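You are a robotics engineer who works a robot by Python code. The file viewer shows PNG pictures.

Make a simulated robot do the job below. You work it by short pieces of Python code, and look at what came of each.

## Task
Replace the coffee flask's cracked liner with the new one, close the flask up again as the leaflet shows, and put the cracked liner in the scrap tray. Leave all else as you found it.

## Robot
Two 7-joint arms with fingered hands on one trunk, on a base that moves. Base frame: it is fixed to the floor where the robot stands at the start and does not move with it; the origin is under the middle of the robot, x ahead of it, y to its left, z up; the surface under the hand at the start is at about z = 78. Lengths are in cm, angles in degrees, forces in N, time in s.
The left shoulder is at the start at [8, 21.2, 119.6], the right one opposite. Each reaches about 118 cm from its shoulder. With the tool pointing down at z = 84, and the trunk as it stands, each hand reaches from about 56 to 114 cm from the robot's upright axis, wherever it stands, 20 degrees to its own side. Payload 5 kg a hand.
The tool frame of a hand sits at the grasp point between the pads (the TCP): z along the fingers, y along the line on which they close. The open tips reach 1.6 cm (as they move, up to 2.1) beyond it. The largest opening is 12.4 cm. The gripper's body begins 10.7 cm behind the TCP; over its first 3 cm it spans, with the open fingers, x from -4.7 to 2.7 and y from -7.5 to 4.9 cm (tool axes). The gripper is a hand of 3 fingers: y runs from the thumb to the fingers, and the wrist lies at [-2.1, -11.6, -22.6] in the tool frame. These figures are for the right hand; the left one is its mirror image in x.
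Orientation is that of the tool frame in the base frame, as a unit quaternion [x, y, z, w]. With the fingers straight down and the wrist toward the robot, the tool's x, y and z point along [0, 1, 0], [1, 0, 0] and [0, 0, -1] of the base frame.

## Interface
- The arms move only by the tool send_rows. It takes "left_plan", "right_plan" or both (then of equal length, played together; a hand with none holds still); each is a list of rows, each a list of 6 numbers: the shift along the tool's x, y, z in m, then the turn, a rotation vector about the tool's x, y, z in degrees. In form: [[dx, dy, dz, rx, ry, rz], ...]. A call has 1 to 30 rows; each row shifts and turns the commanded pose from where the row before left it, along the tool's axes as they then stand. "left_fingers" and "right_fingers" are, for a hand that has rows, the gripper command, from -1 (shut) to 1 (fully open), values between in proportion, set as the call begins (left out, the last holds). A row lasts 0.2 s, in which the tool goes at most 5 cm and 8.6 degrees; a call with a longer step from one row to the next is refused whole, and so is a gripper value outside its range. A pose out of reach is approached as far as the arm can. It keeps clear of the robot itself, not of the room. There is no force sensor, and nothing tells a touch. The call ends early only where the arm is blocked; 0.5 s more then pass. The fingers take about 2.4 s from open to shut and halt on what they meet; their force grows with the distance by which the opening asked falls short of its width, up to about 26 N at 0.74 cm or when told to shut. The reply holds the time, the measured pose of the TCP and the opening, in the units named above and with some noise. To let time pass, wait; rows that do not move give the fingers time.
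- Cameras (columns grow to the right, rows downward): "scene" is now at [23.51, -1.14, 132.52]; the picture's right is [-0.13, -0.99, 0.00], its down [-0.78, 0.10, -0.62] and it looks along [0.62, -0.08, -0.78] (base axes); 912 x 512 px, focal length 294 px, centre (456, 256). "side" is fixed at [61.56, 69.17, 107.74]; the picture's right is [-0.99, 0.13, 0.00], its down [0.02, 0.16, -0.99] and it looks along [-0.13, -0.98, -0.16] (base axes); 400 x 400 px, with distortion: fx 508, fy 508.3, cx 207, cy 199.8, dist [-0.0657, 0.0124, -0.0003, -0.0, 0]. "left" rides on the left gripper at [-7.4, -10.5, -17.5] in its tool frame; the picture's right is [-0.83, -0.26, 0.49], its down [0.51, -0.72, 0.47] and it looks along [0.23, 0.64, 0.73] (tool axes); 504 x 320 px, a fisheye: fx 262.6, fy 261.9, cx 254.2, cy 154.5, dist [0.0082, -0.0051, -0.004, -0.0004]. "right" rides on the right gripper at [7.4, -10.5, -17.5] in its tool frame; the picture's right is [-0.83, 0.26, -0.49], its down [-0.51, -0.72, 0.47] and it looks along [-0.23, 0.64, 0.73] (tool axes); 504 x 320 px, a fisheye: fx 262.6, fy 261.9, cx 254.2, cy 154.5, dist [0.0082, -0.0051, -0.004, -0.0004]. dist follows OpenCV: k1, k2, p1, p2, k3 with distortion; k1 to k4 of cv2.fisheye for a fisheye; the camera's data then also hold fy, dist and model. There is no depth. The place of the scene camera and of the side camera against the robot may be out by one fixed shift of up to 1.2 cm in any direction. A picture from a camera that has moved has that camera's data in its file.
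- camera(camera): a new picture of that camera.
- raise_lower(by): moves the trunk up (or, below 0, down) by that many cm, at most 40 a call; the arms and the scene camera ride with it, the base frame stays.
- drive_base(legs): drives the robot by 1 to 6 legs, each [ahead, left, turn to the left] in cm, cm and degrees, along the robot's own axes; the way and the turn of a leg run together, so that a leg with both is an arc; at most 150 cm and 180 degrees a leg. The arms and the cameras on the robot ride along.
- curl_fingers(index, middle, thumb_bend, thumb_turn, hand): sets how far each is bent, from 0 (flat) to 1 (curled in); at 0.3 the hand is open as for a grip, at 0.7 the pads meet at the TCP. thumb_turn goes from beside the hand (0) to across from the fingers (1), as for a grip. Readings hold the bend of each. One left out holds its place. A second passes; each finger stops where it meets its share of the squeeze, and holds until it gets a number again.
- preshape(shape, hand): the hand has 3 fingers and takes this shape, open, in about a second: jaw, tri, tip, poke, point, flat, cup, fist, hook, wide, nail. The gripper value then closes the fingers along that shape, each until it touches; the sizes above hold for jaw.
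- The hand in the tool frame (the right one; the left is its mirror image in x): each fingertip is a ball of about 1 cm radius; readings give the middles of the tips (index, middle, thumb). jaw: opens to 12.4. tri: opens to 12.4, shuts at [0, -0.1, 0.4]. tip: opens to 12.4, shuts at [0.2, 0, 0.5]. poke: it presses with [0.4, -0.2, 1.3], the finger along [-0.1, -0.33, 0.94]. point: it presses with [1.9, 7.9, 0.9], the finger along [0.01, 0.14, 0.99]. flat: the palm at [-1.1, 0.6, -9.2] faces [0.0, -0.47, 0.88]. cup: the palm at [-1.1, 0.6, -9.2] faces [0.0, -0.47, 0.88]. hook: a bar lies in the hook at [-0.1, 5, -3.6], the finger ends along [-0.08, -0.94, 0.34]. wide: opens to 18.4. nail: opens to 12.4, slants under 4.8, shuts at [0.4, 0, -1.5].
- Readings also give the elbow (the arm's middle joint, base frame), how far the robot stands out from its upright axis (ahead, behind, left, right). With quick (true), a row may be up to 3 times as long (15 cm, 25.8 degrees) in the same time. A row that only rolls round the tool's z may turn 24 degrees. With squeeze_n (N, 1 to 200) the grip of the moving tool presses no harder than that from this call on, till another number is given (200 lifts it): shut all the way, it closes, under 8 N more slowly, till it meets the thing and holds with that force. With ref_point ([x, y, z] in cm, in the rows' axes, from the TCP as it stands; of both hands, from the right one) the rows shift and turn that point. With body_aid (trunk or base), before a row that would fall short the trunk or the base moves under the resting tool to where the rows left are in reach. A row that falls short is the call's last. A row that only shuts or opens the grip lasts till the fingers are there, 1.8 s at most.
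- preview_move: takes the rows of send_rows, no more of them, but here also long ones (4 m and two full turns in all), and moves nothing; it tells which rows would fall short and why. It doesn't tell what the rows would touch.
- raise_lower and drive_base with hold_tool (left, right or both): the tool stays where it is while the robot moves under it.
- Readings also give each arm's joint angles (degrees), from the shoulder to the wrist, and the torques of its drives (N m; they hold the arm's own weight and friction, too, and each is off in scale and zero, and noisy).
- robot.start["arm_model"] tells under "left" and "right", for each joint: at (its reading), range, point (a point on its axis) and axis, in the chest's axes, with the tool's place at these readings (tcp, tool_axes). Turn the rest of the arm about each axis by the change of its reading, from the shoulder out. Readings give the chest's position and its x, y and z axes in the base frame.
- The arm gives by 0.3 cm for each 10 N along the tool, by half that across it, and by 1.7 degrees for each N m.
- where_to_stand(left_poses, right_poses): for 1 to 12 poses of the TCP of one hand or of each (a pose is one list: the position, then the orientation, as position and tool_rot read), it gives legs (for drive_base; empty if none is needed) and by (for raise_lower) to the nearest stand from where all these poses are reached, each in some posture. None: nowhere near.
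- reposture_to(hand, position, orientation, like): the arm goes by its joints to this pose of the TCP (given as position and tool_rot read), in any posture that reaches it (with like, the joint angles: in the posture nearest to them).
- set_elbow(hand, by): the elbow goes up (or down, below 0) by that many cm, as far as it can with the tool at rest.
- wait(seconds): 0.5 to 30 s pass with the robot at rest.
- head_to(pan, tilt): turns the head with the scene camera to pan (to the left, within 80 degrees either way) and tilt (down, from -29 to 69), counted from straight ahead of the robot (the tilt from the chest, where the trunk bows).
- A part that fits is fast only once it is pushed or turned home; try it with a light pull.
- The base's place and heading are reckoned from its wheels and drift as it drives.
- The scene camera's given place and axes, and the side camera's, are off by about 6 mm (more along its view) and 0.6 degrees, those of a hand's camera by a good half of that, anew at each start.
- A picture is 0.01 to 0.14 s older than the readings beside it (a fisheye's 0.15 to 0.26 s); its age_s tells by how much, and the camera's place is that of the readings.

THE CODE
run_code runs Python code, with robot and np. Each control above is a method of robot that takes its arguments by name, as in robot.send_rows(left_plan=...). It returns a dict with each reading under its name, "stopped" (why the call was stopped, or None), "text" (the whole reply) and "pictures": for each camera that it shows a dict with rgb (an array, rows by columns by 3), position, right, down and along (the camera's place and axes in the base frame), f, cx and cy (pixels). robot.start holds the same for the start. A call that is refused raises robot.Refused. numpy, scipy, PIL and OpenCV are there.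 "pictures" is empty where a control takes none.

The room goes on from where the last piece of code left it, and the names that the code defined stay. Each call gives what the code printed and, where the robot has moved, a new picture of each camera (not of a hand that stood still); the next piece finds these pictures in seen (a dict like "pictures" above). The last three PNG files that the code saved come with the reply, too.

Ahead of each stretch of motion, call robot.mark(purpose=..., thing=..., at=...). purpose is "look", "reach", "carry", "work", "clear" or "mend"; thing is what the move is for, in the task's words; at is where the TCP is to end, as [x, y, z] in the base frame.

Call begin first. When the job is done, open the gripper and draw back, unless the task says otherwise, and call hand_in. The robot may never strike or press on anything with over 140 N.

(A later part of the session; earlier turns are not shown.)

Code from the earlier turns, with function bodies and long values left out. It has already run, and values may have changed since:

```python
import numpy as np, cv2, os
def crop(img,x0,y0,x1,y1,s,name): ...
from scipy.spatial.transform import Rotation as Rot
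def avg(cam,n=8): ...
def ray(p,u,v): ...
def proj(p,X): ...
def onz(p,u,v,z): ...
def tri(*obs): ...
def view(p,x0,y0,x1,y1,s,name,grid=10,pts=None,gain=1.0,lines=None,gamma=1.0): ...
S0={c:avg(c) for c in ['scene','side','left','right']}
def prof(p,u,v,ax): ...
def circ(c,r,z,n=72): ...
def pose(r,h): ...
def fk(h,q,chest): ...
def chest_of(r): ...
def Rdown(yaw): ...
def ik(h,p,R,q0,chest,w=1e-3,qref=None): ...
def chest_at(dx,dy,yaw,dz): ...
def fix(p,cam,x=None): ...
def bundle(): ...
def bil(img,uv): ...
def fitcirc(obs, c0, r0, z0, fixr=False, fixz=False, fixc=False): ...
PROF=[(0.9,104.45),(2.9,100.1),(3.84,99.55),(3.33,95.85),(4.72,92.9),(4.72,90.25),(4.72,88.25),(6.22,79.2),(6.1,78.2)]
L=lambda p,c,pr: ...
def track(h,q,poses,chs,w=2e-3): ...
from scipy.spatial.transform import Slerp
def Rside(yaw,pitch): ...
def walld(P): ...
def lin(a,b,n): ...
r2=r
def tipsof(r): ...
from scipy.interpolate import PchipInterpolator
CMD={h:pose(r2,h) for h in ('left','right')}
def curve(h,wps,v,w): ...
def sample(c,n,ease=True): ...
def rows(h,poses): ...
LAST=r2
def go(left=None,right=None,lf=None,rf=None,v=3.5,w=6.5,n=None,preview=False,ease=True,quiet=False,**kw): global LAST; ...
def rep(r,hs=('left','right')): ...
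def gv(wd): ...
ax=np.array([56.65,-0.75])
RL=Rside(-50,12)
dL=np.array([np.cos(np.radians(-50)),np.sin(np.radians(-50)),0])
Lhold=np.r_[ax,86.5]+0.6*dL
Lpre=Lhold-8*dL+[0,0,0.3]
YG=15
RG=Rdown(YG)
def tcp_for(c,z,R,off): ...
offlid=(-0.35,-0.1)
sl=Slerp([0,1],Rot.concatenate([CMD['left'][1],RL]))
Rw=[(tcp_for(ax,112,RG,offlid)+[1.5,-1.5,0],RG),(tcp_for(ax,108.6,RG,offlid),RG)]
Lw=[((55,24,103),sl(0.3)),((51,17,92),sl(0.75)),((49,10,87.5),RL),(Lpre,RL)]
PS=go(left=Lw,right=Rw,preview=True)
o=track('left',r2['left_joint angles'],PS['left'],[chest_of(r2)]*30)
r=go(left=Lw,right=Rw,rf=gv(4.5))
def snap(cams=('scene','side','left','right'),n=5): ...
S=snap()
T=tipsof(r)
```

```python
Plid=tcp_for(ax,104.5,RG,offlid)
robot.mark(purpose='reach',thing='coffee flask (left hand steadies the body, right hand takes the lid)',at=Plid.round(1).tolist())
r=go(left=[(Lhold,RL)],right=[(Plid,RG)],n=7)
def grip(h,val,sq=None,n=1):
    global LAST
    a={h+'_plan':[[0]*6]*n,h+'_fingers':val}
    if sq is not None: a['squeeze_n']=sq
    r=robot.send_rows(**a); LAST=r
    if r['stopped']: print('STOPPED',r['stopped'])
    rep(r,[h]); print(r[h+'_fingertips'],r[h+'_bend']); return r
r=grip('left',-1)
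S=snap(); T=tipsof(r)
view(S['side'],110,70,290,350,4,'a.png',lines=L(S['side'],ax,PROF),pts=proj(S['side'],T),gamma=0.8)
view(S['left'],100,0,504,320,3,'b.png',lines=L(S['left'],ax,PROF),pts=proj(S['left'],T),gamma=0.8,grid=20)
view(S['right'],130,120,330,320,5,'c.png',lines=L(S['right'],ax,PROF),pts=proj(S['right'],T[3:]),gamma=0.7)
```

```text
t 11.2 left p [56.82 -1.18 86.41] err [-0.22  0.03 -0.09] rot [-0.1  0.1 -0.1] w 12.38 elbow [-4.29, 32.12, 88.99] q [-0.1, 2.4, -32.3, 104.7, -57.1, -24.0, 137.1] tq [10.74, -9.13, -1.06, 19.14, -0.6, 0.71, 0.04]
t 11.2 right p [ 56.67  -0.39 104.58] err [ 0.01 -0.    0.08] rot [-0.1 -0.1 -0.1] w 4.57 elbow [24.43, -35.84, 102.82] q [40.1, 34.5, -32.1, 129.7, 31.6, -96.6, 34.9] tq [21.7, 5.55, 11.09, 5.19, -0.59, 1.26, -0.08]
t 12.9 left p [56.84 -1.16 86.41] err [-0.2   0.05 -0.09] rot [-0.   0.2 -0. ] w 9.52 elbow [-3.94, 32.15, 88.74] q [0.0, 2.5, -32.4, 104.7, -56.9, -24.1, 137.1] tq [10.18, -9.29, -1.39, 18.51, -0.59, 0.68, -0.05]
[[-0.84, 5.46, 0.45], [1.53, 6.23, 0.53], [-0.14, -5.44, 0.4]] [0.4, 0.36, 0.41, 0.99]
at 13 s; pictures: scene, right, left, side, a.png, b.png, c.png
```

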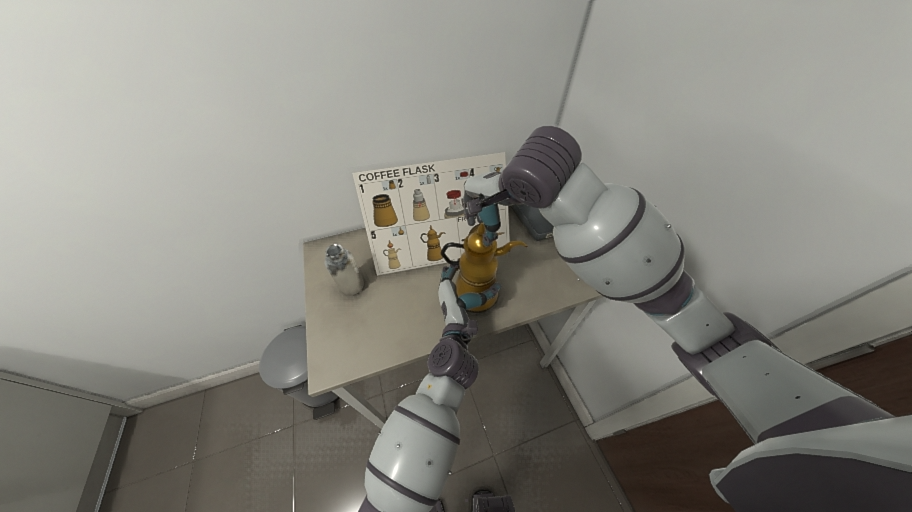

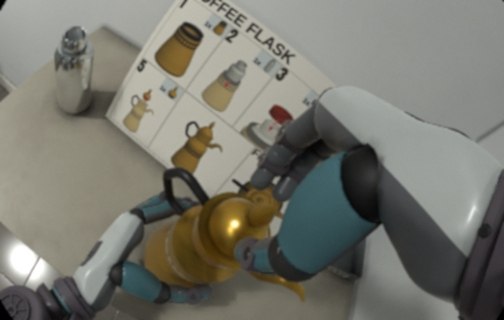

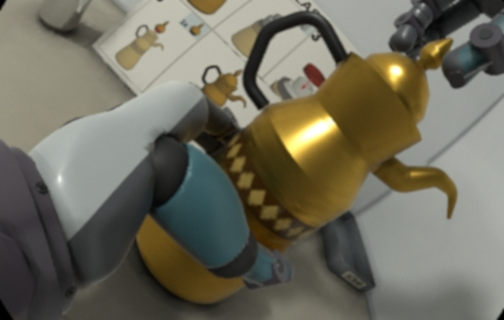

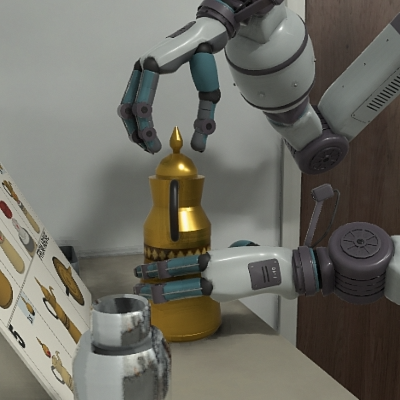

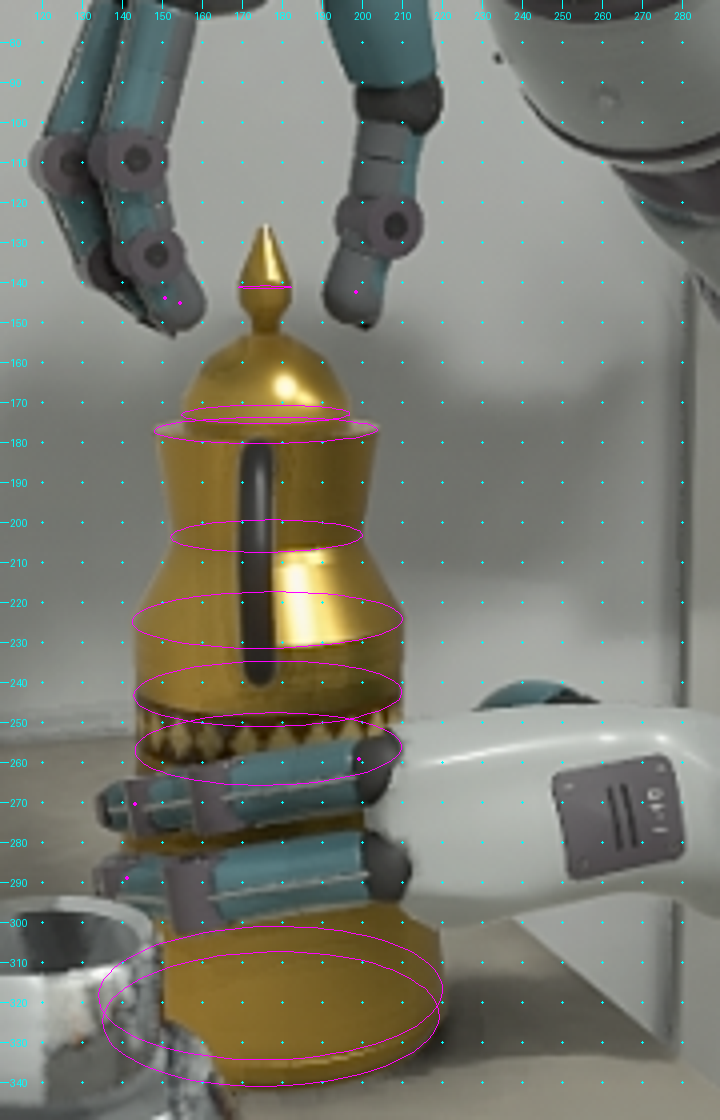

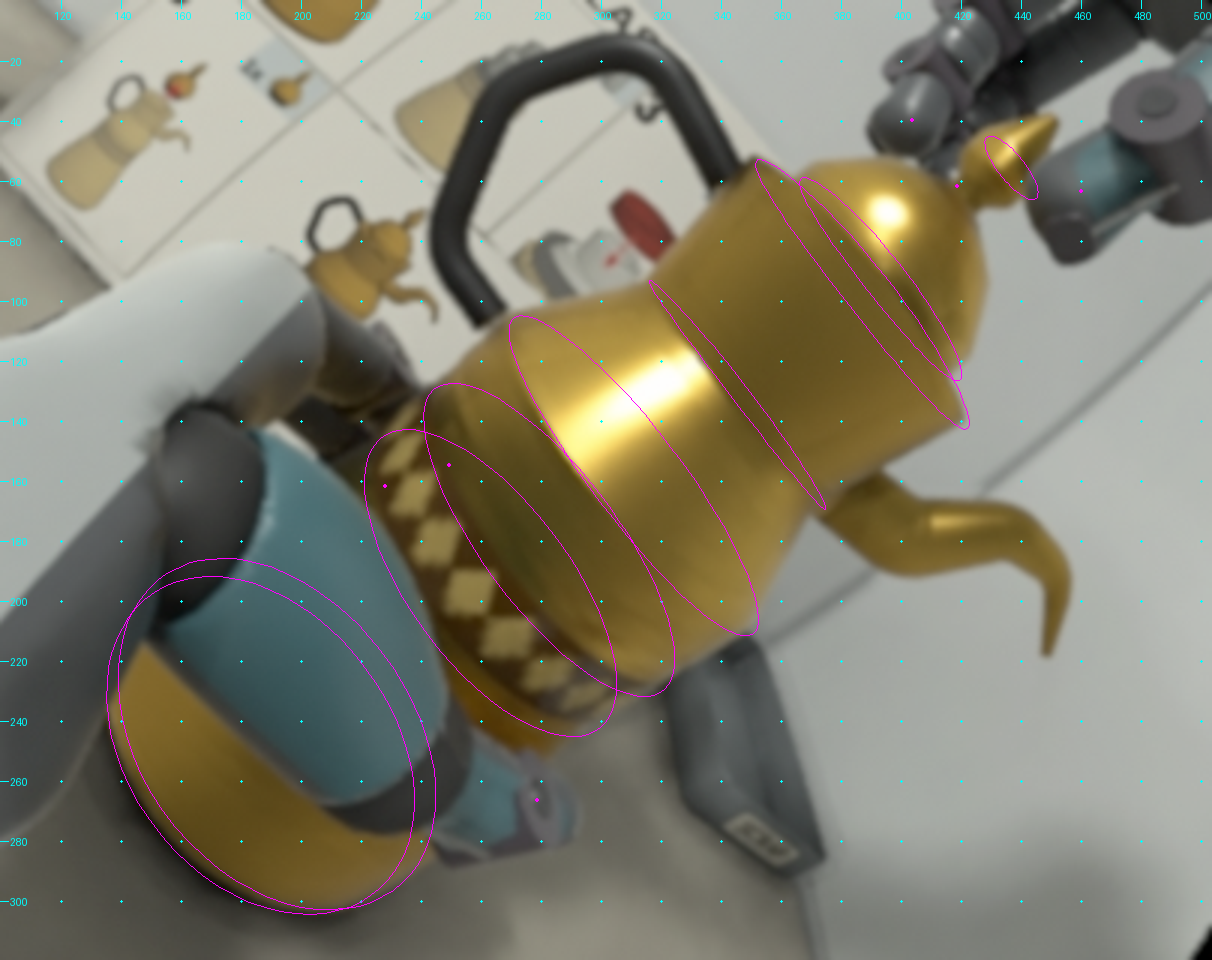

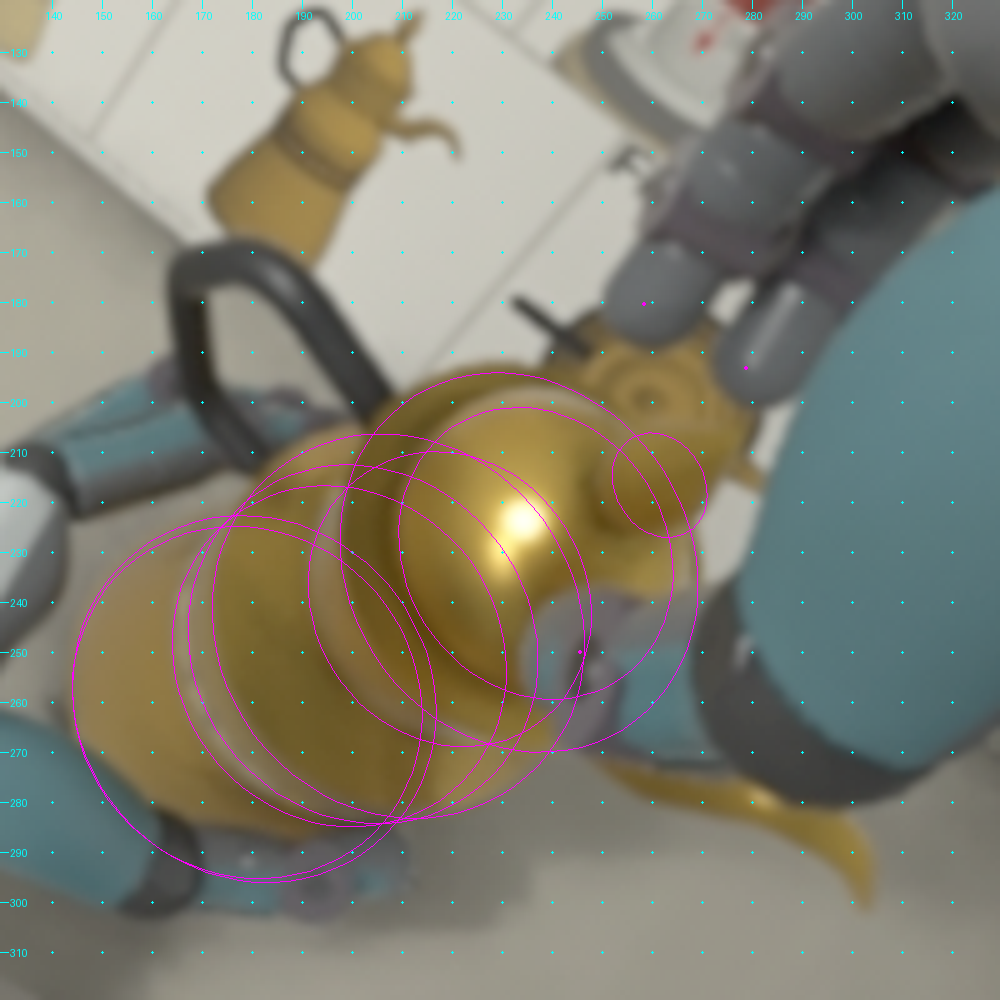

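```python
SREF=S
def tq(n=8):
    out=[]
    for i in range(n):
        r=robot.camera(camera='side')
        if 'right_joint torques' in r: out.append(r['right_joint torques'])
    return np.mean(out,0).round(2) if out else None
print(tq(2))
robot.mark(purpose='work',thing='lid of the coffee flask (pull it off)',at=(Plid+[0,0,6]).round(1).tolist())
r=grip('right',-1)
S=snap(('side','left','right'),3); T=tipsof(r)
view(S['side'],130,100,230,220,8,'a.png',lines=L(S['side'],ax,PROF),pts=proj(S['side'],T),gamma=0.8)
view(S['right'],180,150,310,280,7,'c.png',pts=proj(S['right'],T[3:]),gamma=0.7)
```

```text
None
t 15.4 right p [ 56.63  -0.42 104.54] err [-0.03 -0.03  0.04] rot [-0.1 -0.1 -0.1] w 0.75 elbow [24.43, -35.84, 102.82] q [40.0, 34.5, -32.1, 129.8, 31.5, -96.6, 35.0] tq [22.41, 5.3, 11.37, 5.95, -0.76, 1.69, 0.09]
[[0.88, 1.06, 0.45], [-1.55, 0.77, 0.49], [-0.02, -1.63, 0.25]] [0.7, 0.71, 0.65, 1.0]
at 15 s; pictures: scene, right, side, a.png, c.png
```

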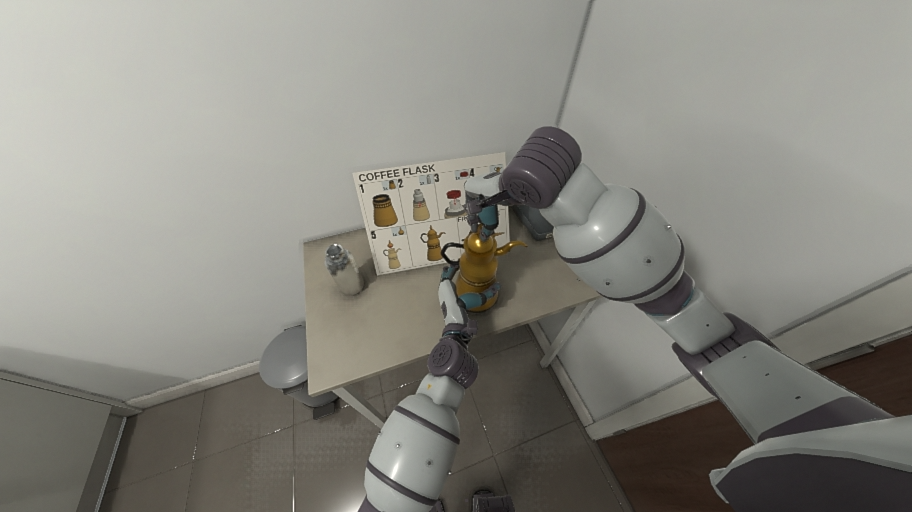

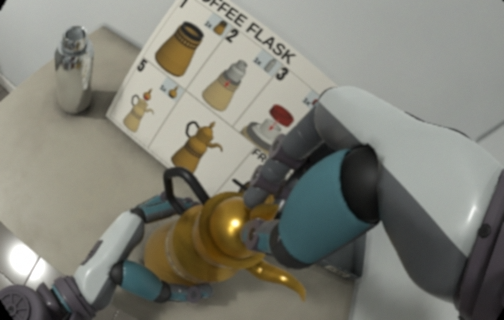

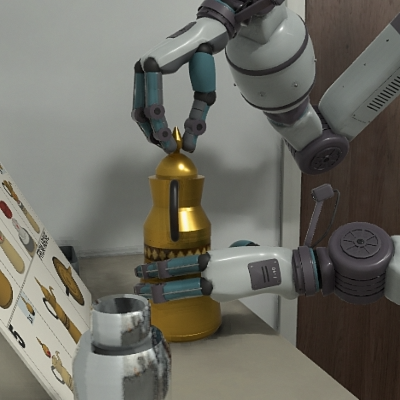

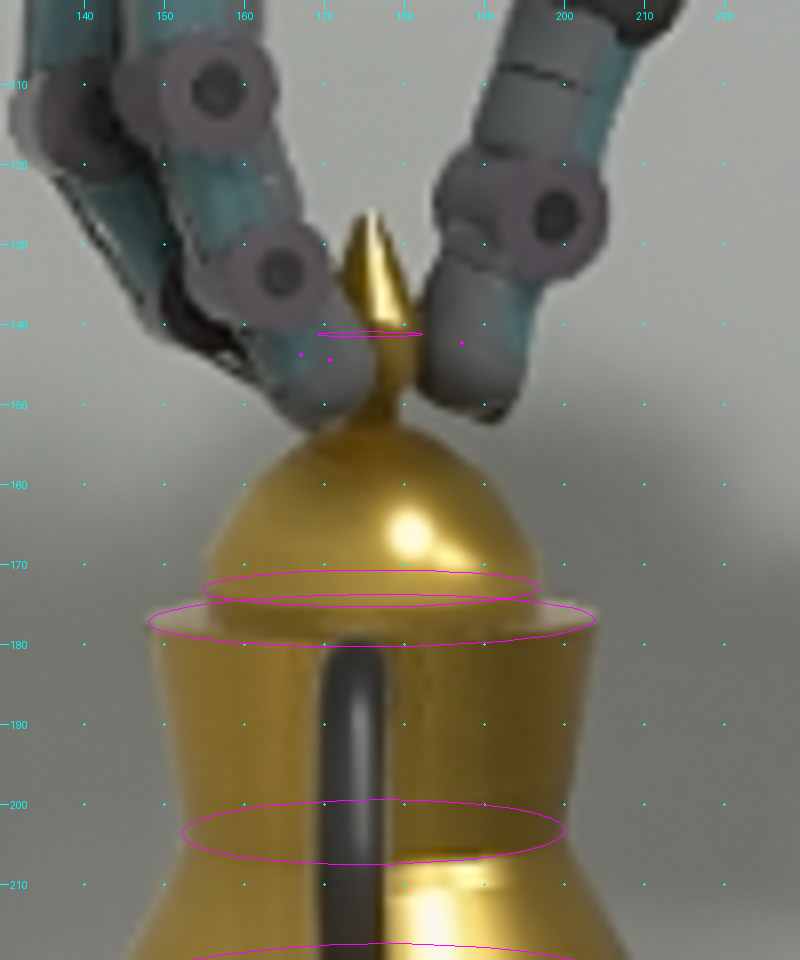

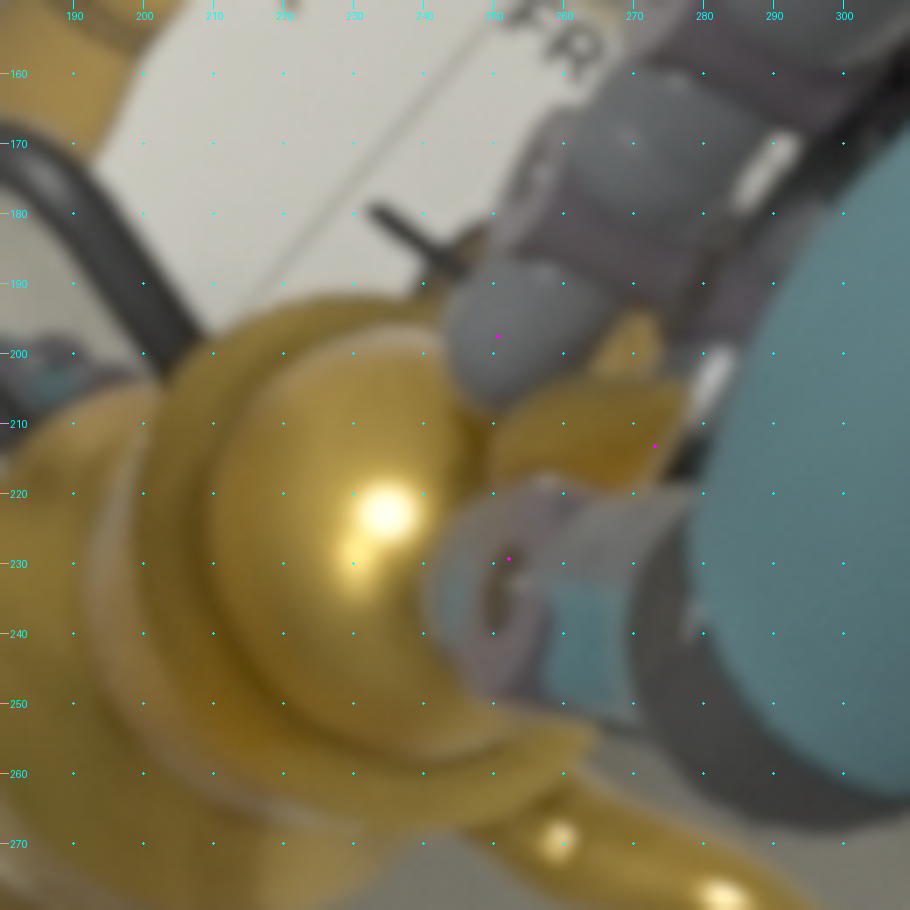

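```python
r=go(right=[(Plid+[0,0,1.5],RG)],n=5); rep(r,['left']); print(r['right_fingertips'])
S=snap(('side','left','right'),3); T=tipsof(r)
view(S['side'],120,90,240,290,6,'a.png',lines=L(S['side'],ax,PROF),pts=proj(S['side'],T),gamma=0.8)
view(S['left'],200,0,504,260,4,'b.png',lines=L(S['left'],ax,PROF),gamma=0.8,grid=20)
```

```text
t 16.9 right p [ 56.81  -0.52 105.39] err [ 0.15 -0.13 -0.61] rot [-0.1 -0.1 -0.1] w 0.36 elbow [25.08, -35.55, 103.35] q [41.0, 34.3, -31.8, 130.0, 32.2, -97.7, 35.0] tq [32.9, 3.13, 16.08, 9.46, -1.34, 3.28, 0.09]
t 16.9 left p [56.98 -1.27 86.83] err [-0.06 -0.06  0.33] rot [-0.  -0.1 -0. ] w 9.26 elbow [-3.75, 32.37, 89.31] q [0.1, 2.6, -32.5, 105.1, -56.8, -24.2, 136.8] tq [5.72, -6.71, -0.91, 12.32, -0.24, -0.45, -0.35]
[[1.02, 1.17, 0.53], [-1.61, 0.81, 0.51], [0.0, -1.46, 0.24]]
at 17 s; pictures: scene, right, left, side, a.png, b.png
```

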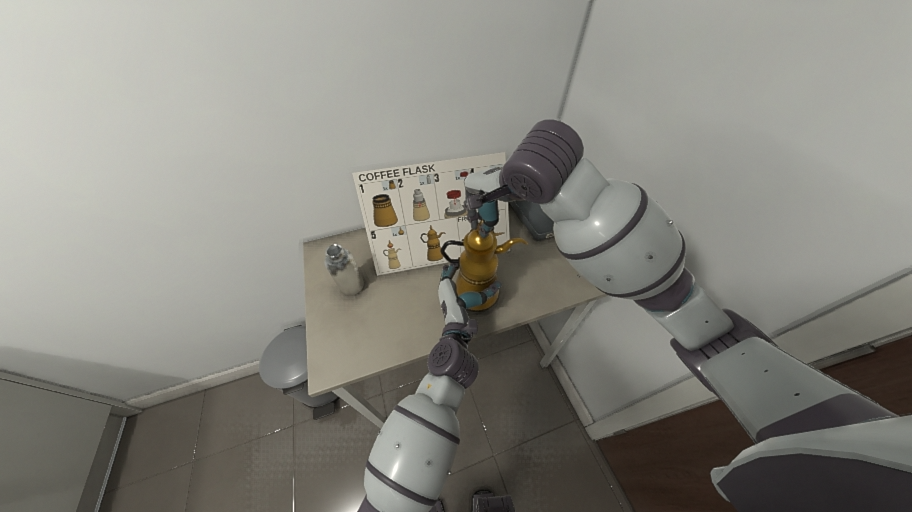

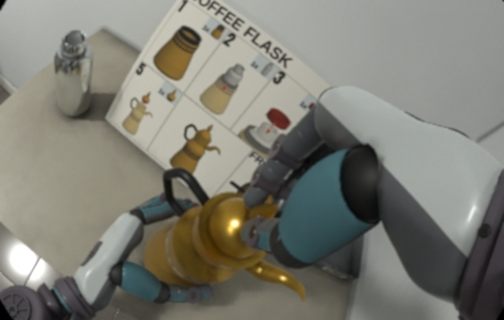

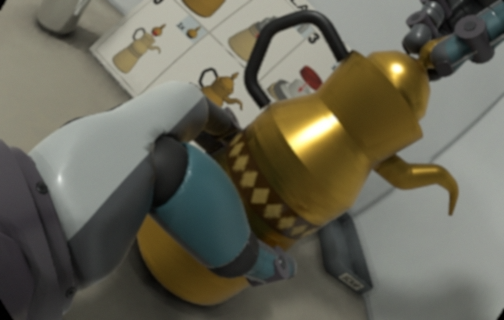

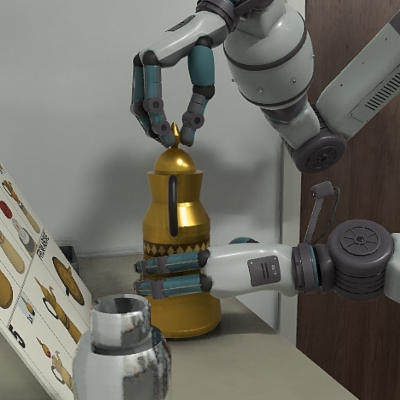

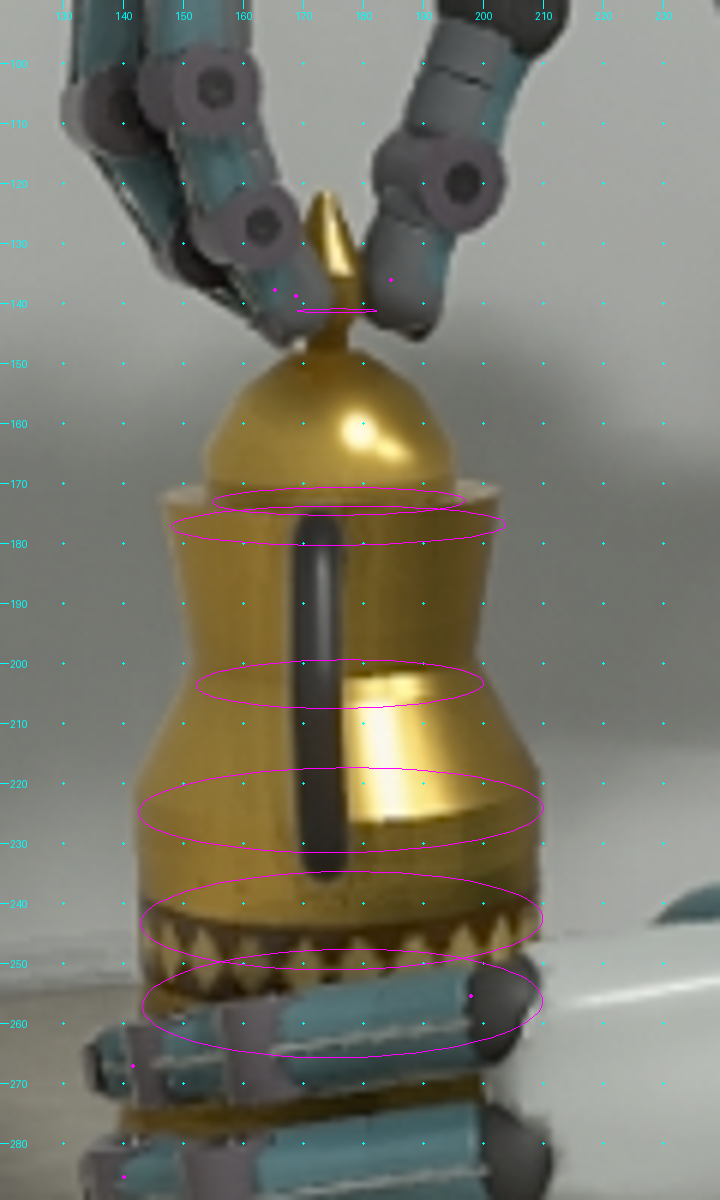

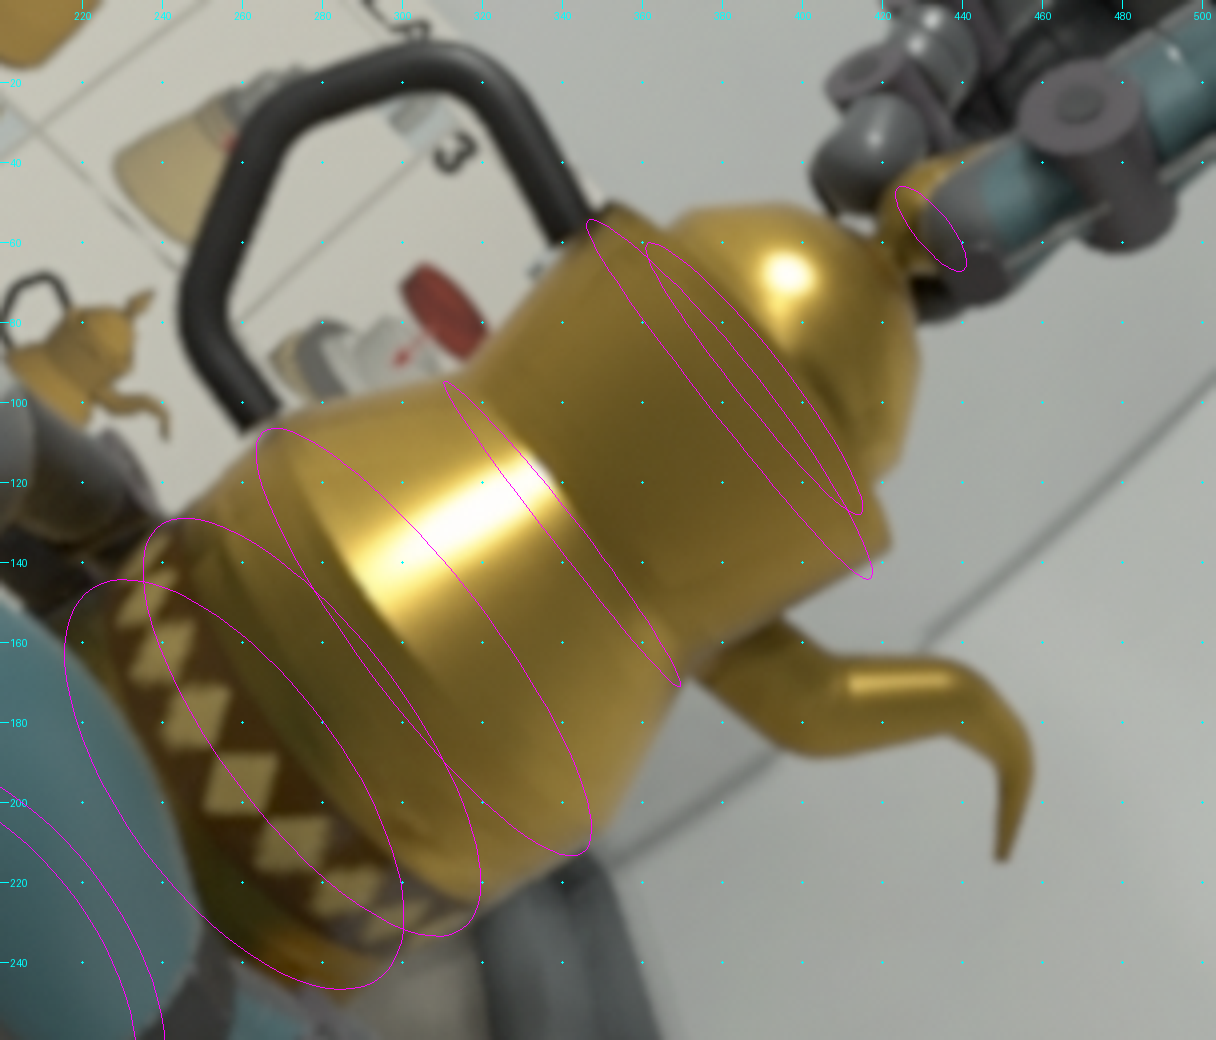

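```python
S=snap(('side','left','right','scene'),12)
view(S['left'],95,0,225,90,10,'a.png',grid=0)
view(S['side'],0,280,100,400,10,'b.png',grid=0,gamma=0.8)
view(S0['right'],20,0,200,120,8,'c.png',grid=0,gamma=0.8)
```

```text
at 17 s; pictures: a.png, b.png, c.png
```

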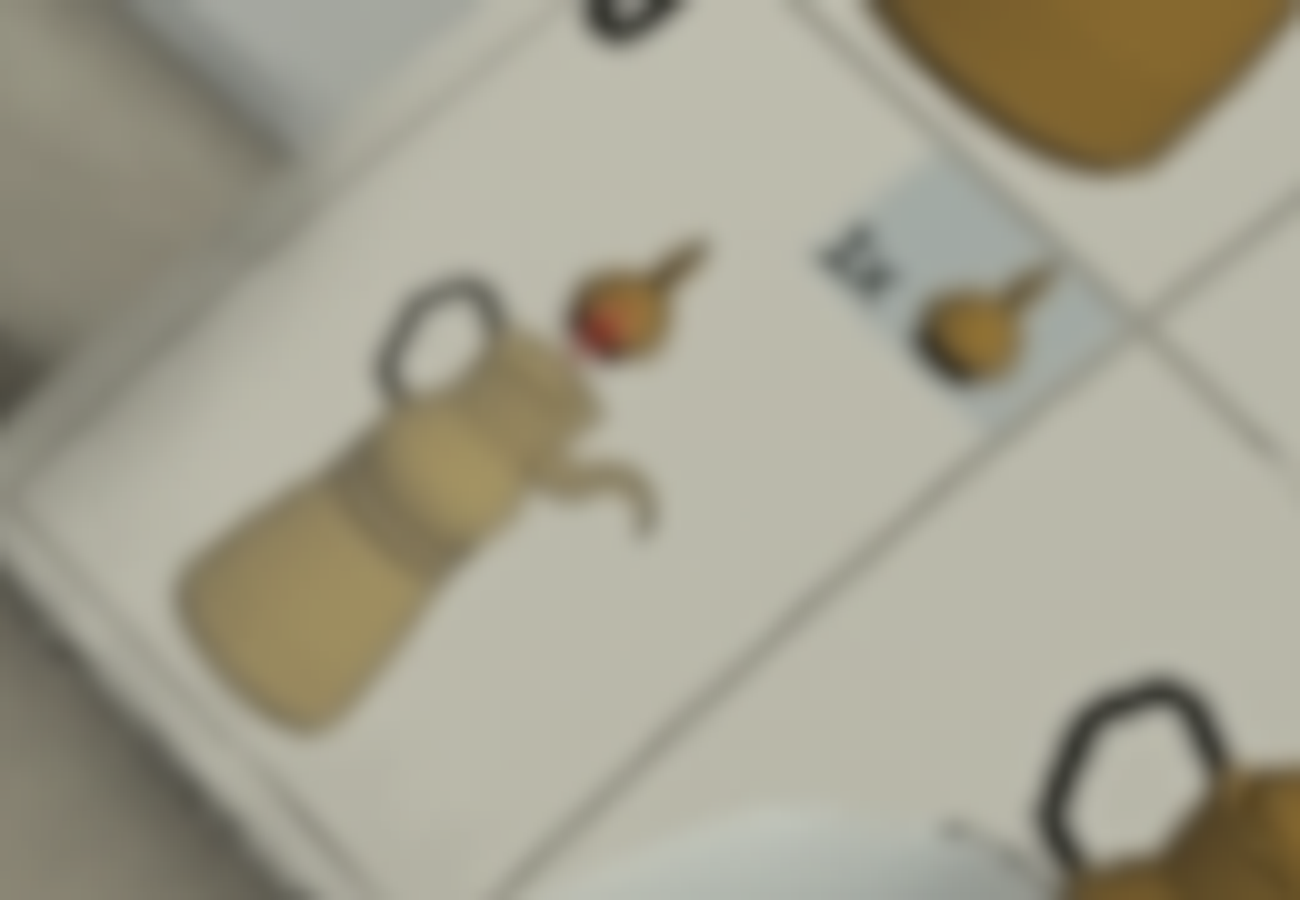

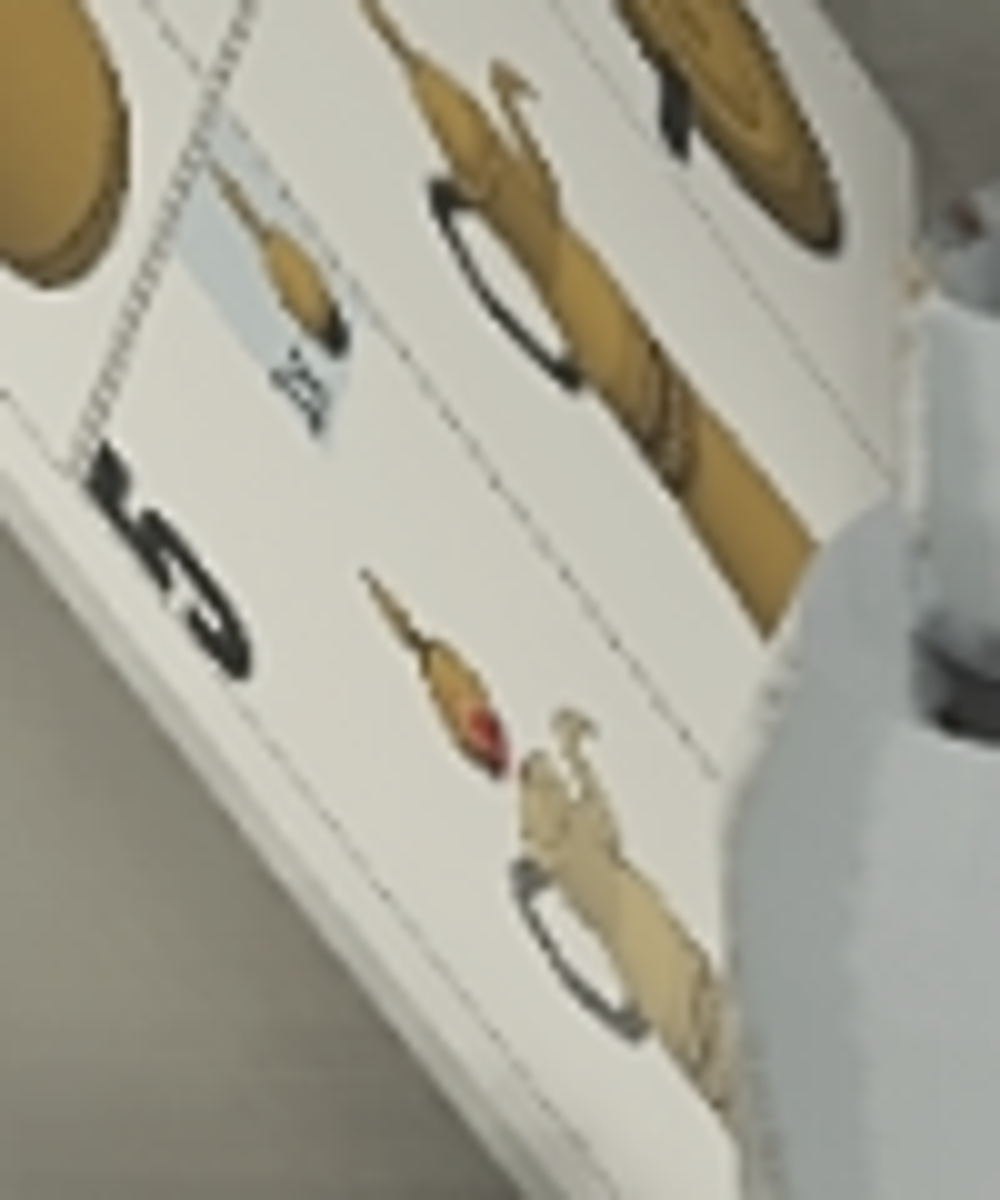

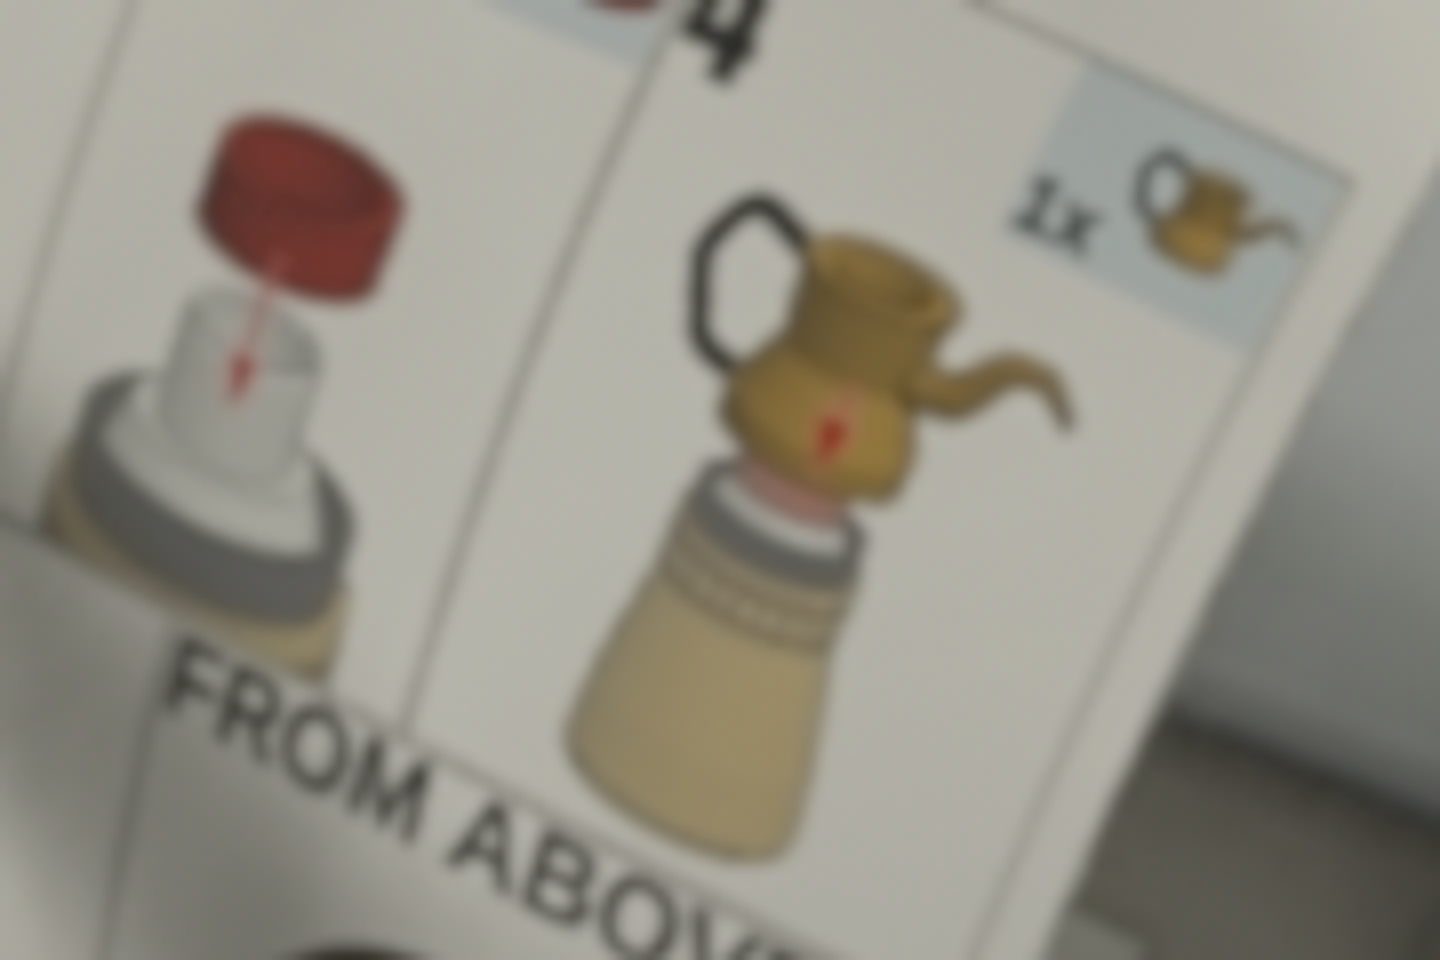

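```python
chN=chest_of(LAST)
q3=[44.2,33.6,-30.8,130.9,34.7,-101.5,35.6]
o=track('right',q3,lin((Plid+[0,0,4.1],RG),(Plid,RG),4),[chN]*4); print(o[-1][0].round(1),o[-1][2][3].round(1))
o=track('right',r2['right_joint angles'],lin(pose(r2,'right'),(Plid+[0,0,4.1],RG),8),[chN]*8); print(o[-1][0].round(1),o[-1][2][3].round(1))
def turnpath(c,z0,z1,y0,y1,off,n):
    return [(tcp_for(c,z0+(z1-z0)*t,Rdown(y0+(y1-y0)*t),off),Rdown(y0+(y1-y0)*t)) for t in np.linspace(0,1,n+1)[1:]]
o=track('right',LAST['right_joint angles'],turnpath(ax,104.5,104.5,15,135,offlid,8),[chN]*8)
for q,e,pts in o: print(q.round(0),round(e,2),pts[3].round(1),walld(pts[[3,5]]).round(1))
print()
o=track('right',LAST['right_joint angles'],turnpath(ax,104.5,104.5,15,-75,offlid,6),[chN]*8)
for q,e,pts in o: print(q.round(0),round(e,2),pts[3].round(1),walld(pts[[3,5]]).round(1))
def wrench(h,r,r0):
    ch=chest_of(r); q=np.array(r[h+'_joint angles'],float); p,R,_=fk(h,q,ch); J=[]
    for i in range(7):
        d=q.copy(); d[i]+=0.01; p2,R2,_=fk(h,d,ch); dR=R2@np.linalg.inv(R)
        J.append(np.r_[(p2-p)/100,[dR[2,1],dR[0,2],dR[1,0]]]/np.radians(0.01))
    J=np.array(J); dt=np.array(r[h+'_joint torques'])-np.array(r0); w=1/np.array([1,.7,.4,.6,.1,.12,.08])
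    return np.linalg.lstsq(J*w[:,None],dt*w,rcond=None)[0].round(2)
print(wrench('right',LAST,[22.0,5.4,11.2,5.5,-0.65,1.4,0]))
```

```text
[ 40.1  34.5 -32.2 129.9  31.6 -96.5  34.9] [ 24.5 -35.8 103. ]
[  36.7   19.4  -19.   130.9   24.5 -109.5   20.5] [ 25.1 -25.1  97.4]
[ 40.  37. -30. 128.  42. -90.  21.] 0.0 [ 24.  -37.7 104.1] [12.5 36.7]
[ 41.  39. -30. 125.  53. -85.   7.] 0.0 [ 24.1 -38.9 105.2] [11.3 34.2]
[ 43.  39. -29. 121.  64. -84.  -9.] 0.0 [ 24.9 -39.2 106.1] [10.8 32.2]
[ 45.  39. -30. 117.  74. -87. -24.] 0.0 [ 26.2 -38.7 106.7] [11.  30.9]
[ 48.  37. -31. 112.  82. -91. -39.] 0.0 [ 28.  -37.7 107.3] [11.6 30.4]
[ 51.  35. -33. 107.  88. -97. -52.] 0.0 [ 30.1 -36.4 108. ] [12.5 30.6]
[  54.   33.  -36.  103.   92. -104.  -64.] 0.0 [ 32.2 -34.8 108.9] [13.6 31.6]
[  57.   31.  -39.   99.   95. -111.  -75.] 0.0 [ 34.2 -33.2 109.8] [14.8 33.3]

[  40.   31.  -34.  130.   21. -105.   46.] 0.0 [ 25.5 -33.1 101.7] [16.7 42.6]
[  41.   27.  -36.  130.   12. -114.   56.] 0.0 [ 26.7 -29.9 100.7] [19.5 45.6]
[  65.   39.  -64.  128.   30. -115.   95.] 0.0 [ 34.8 -37.8 115.3] [10.2 48.3]
[  83.   39.  -84.  124.   45. -115.  122.] 0.0 [ 39.7 -37.5 125.5] [ 9.5 50.6]
[  93.   36.  -95.  120.   58. -115.  141.] 0.0 [ 42.4 -35.2 131.3] [11.1 52.3]
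[  98.   33. -100.  116.   70. -115.  157.] 0.0 [ 44.  -33.1 134.5] [12.9 53.3]
[ 4.610e+00  4.490e+00  1.759e+01 -9.500e-01  1.170e+00 -1.000e-02]
at 17 s; pictures: none, as the robot has not moved
```

```python
robot.mark(purpose='work',thing='lid of the coffee flask (unscrew it)',at=Plid.round(1).tolist())
r=go(right=[(Plid+[0,0,0.1],RG)],n=3); rep(r,['left'])
r=robot.set_elbow(hand='right',by=-5); LAST=r; rep(r); print(r['stopped'],r['stands out'],r['right_fingertips'])
T0=r['right_joint torques']
S=snap(('side','left','right'),4); T=tipsof(r); Sa=S
view(S['side'],120,90,240,350,5,'a.png',lines=L(S['side'],ax,PROF),pts=proj(S['side'],T),gamma=0.8)
```

```text
t 17.9 right p [ 56.67  -0.51 104.8 ] err [ 0.01 -0.12  0.2 ] rot [ 0.  -0.3 -0.2] w 0.32 elbow [24.57, -35.85, 103.08] q [40.2, 34.4, -31.9, 129.8, 31.7, -96.7, 34.9] tq [22.14, 5.05, 12.16, 5.28, -1.11, 1.56, 0.15]
t 17.9 left p [56.9  -1.28 86.54] err [-0.14 -0.07  0.04] rot [-0.   0.2 -0. ] w 9.26 elbow [-3.75, 32.37, 89.31] q [0.0, 2.5, -32.4, 104.7, -56.6, -24.3, 137.0] tq [7.43, -9.25, -1.87, 16.94, -0.58, 0.82, -0.11]
t 19.0 left p [56.91 -1.3  86.55] err [-0.13 -0.09  0.05] rot [-0.3  0.3 -0.1] w 9.26 elbow [-3.92, 32.28, 88.93] q [0.2, 2.6, -32.5, 104.8, -56.2, -24.4, 136.9] tq [6.79, -8.7, -1.88, 16.64, -0.69, 0.69, -0.2]
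t 19.0 right p [ 56.85  -0.63 104.89] err [ 0.19 -0.24  0.29] rot [ 0.  -0.3 -0.2] w 0.32 elbow [22.7, -28.81, 98.16] q [34.5, 24.8, -22.9, 129.9, 25.6, -102.2, 24.6] tq [21.59, 2.86, 9.41, 4.48, -1.02, 1.8, -0.14]
None [63.2, 26.0, 29.5, 48.7] [[1.02, 1.17, 0.53], [-1.58, 0.7, 0.48], [0.0, -1.46, 0.24]]
at 19 s; pictures: scene, right, left, side, a.png
```

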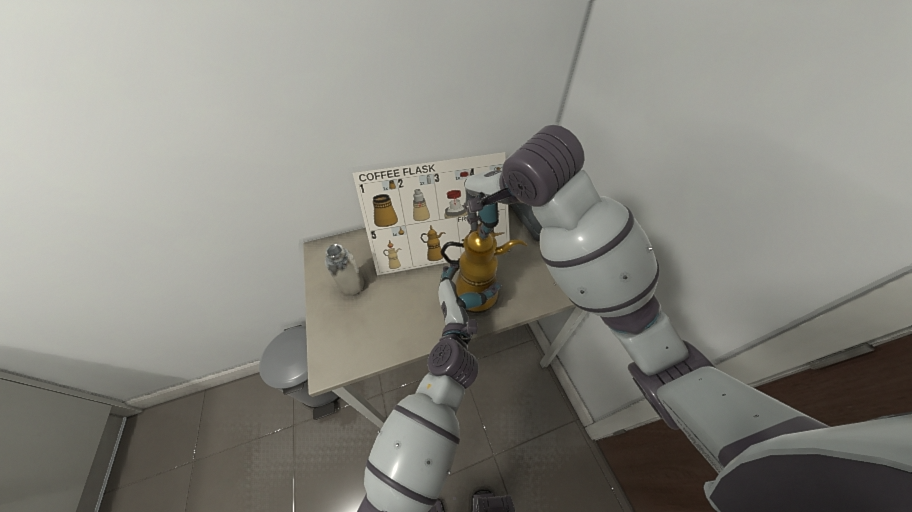

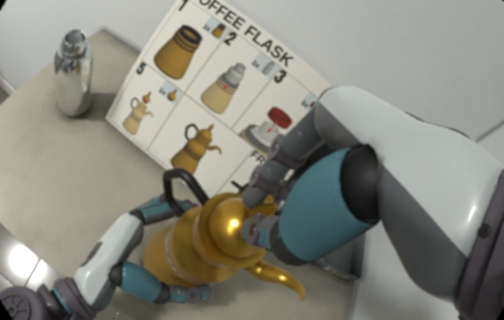

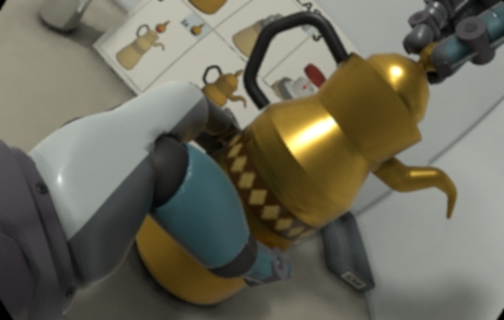

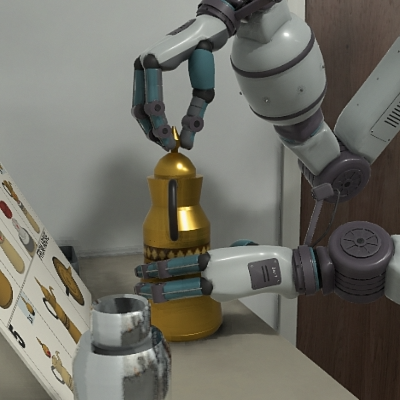

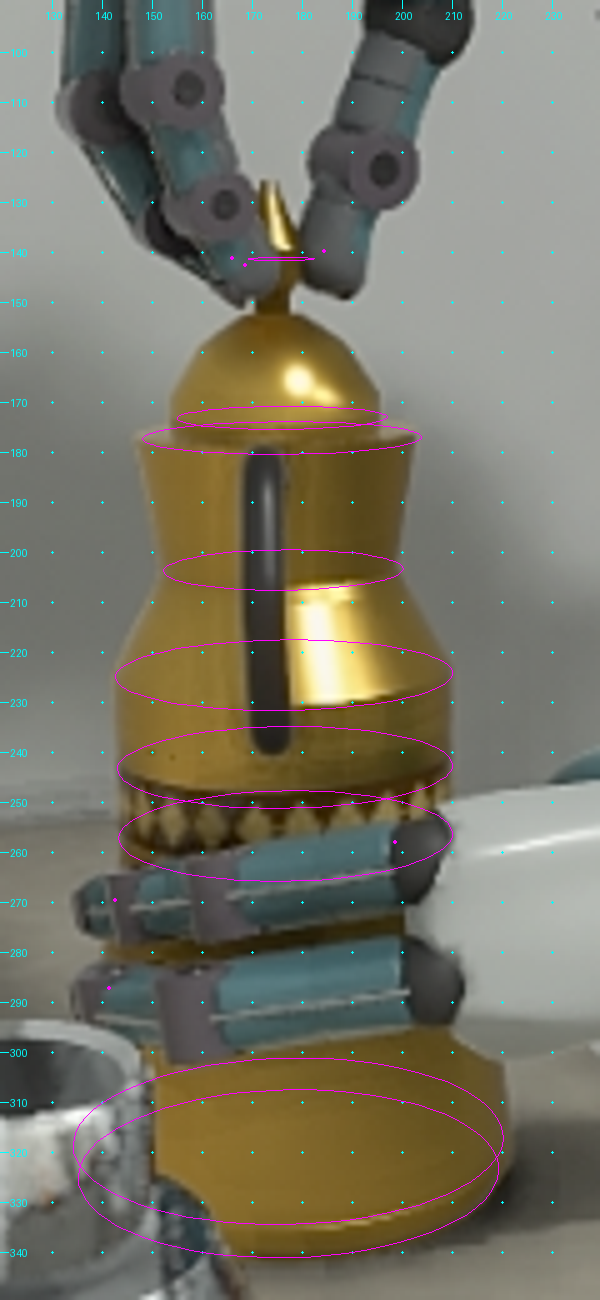

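```python
CMD['right']=pose(LAST,'right')
c1=np.array([56.72,-0.82])
r=go(right=turnpath(c1,104.85,104.85,15,45,offlid,3),w=6); rep(r,['left']); print(r['right_fingertips'],r['stands out'])
print(wrench('right',r,T0))
S=snap(('side','left','right'),4); T=tipsof(r)
view(S['side'],120,90,240,350,5,'a.png',lines=L(S['side'],ax,PROF),pts=proj(S['side'],T),gamma=0.8)
def pair(A,B,box,s,name,gamma=0.8):
    x0,y0,x1,y1=box
    im=np.concatenate([A['rgb'][y0:y1,x0:x1],B['rgb'][y0:y1,x0:x1]],1)
    view(im,0,0,im.shape[1],im.shape[0],s,name,grid=0,gamma=gamma)
pair(Sa['left'],S['left'],(320,0,504,170),4,'b.png')
pair(Sa['side'],S['side'],(140,115,215,190),9,'c.png')
```

```text
t 21.1 right p [ 56.42  -0.42 104.76] err [-0.12  0.08 -0.09] rot [-0.1  0.1 -0.2] w 0.34 elbow [23.53, -32.99, 100.29] q [36.3, 29.7, -20.6, 124.8, 49.0, -94.0, 0.2] tq [22.11, 3.58, 10.06, 6.28, 0.3, 2.4, -0.04]
t 21.1 left p [56.89 -1.23 86.55] err [-0.15 -0.02  0.05] rot [-0.2  0.1  0.2] w 9.26 elbow [-4.06, 31.92, 88.86] q [-0.1, 2.4, -32.3, 104.8, -56.8, -24.4, 137.1] tq [8.11, -9.65, -2.79, 16.39, -0.65, 1.01, -0.25]
[[1.05, 1.25, 0.54], [-1.49, 0.43, 0.36], [0.65, -1.35, 0.22]] [63.2, 26.0, 29.4, 52.6]
[-5.06 -3.66  0.95  1.92 -0.7   0.47]
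at 21 s; pictures: scene, right, side, a.png, b.png, c.png
```

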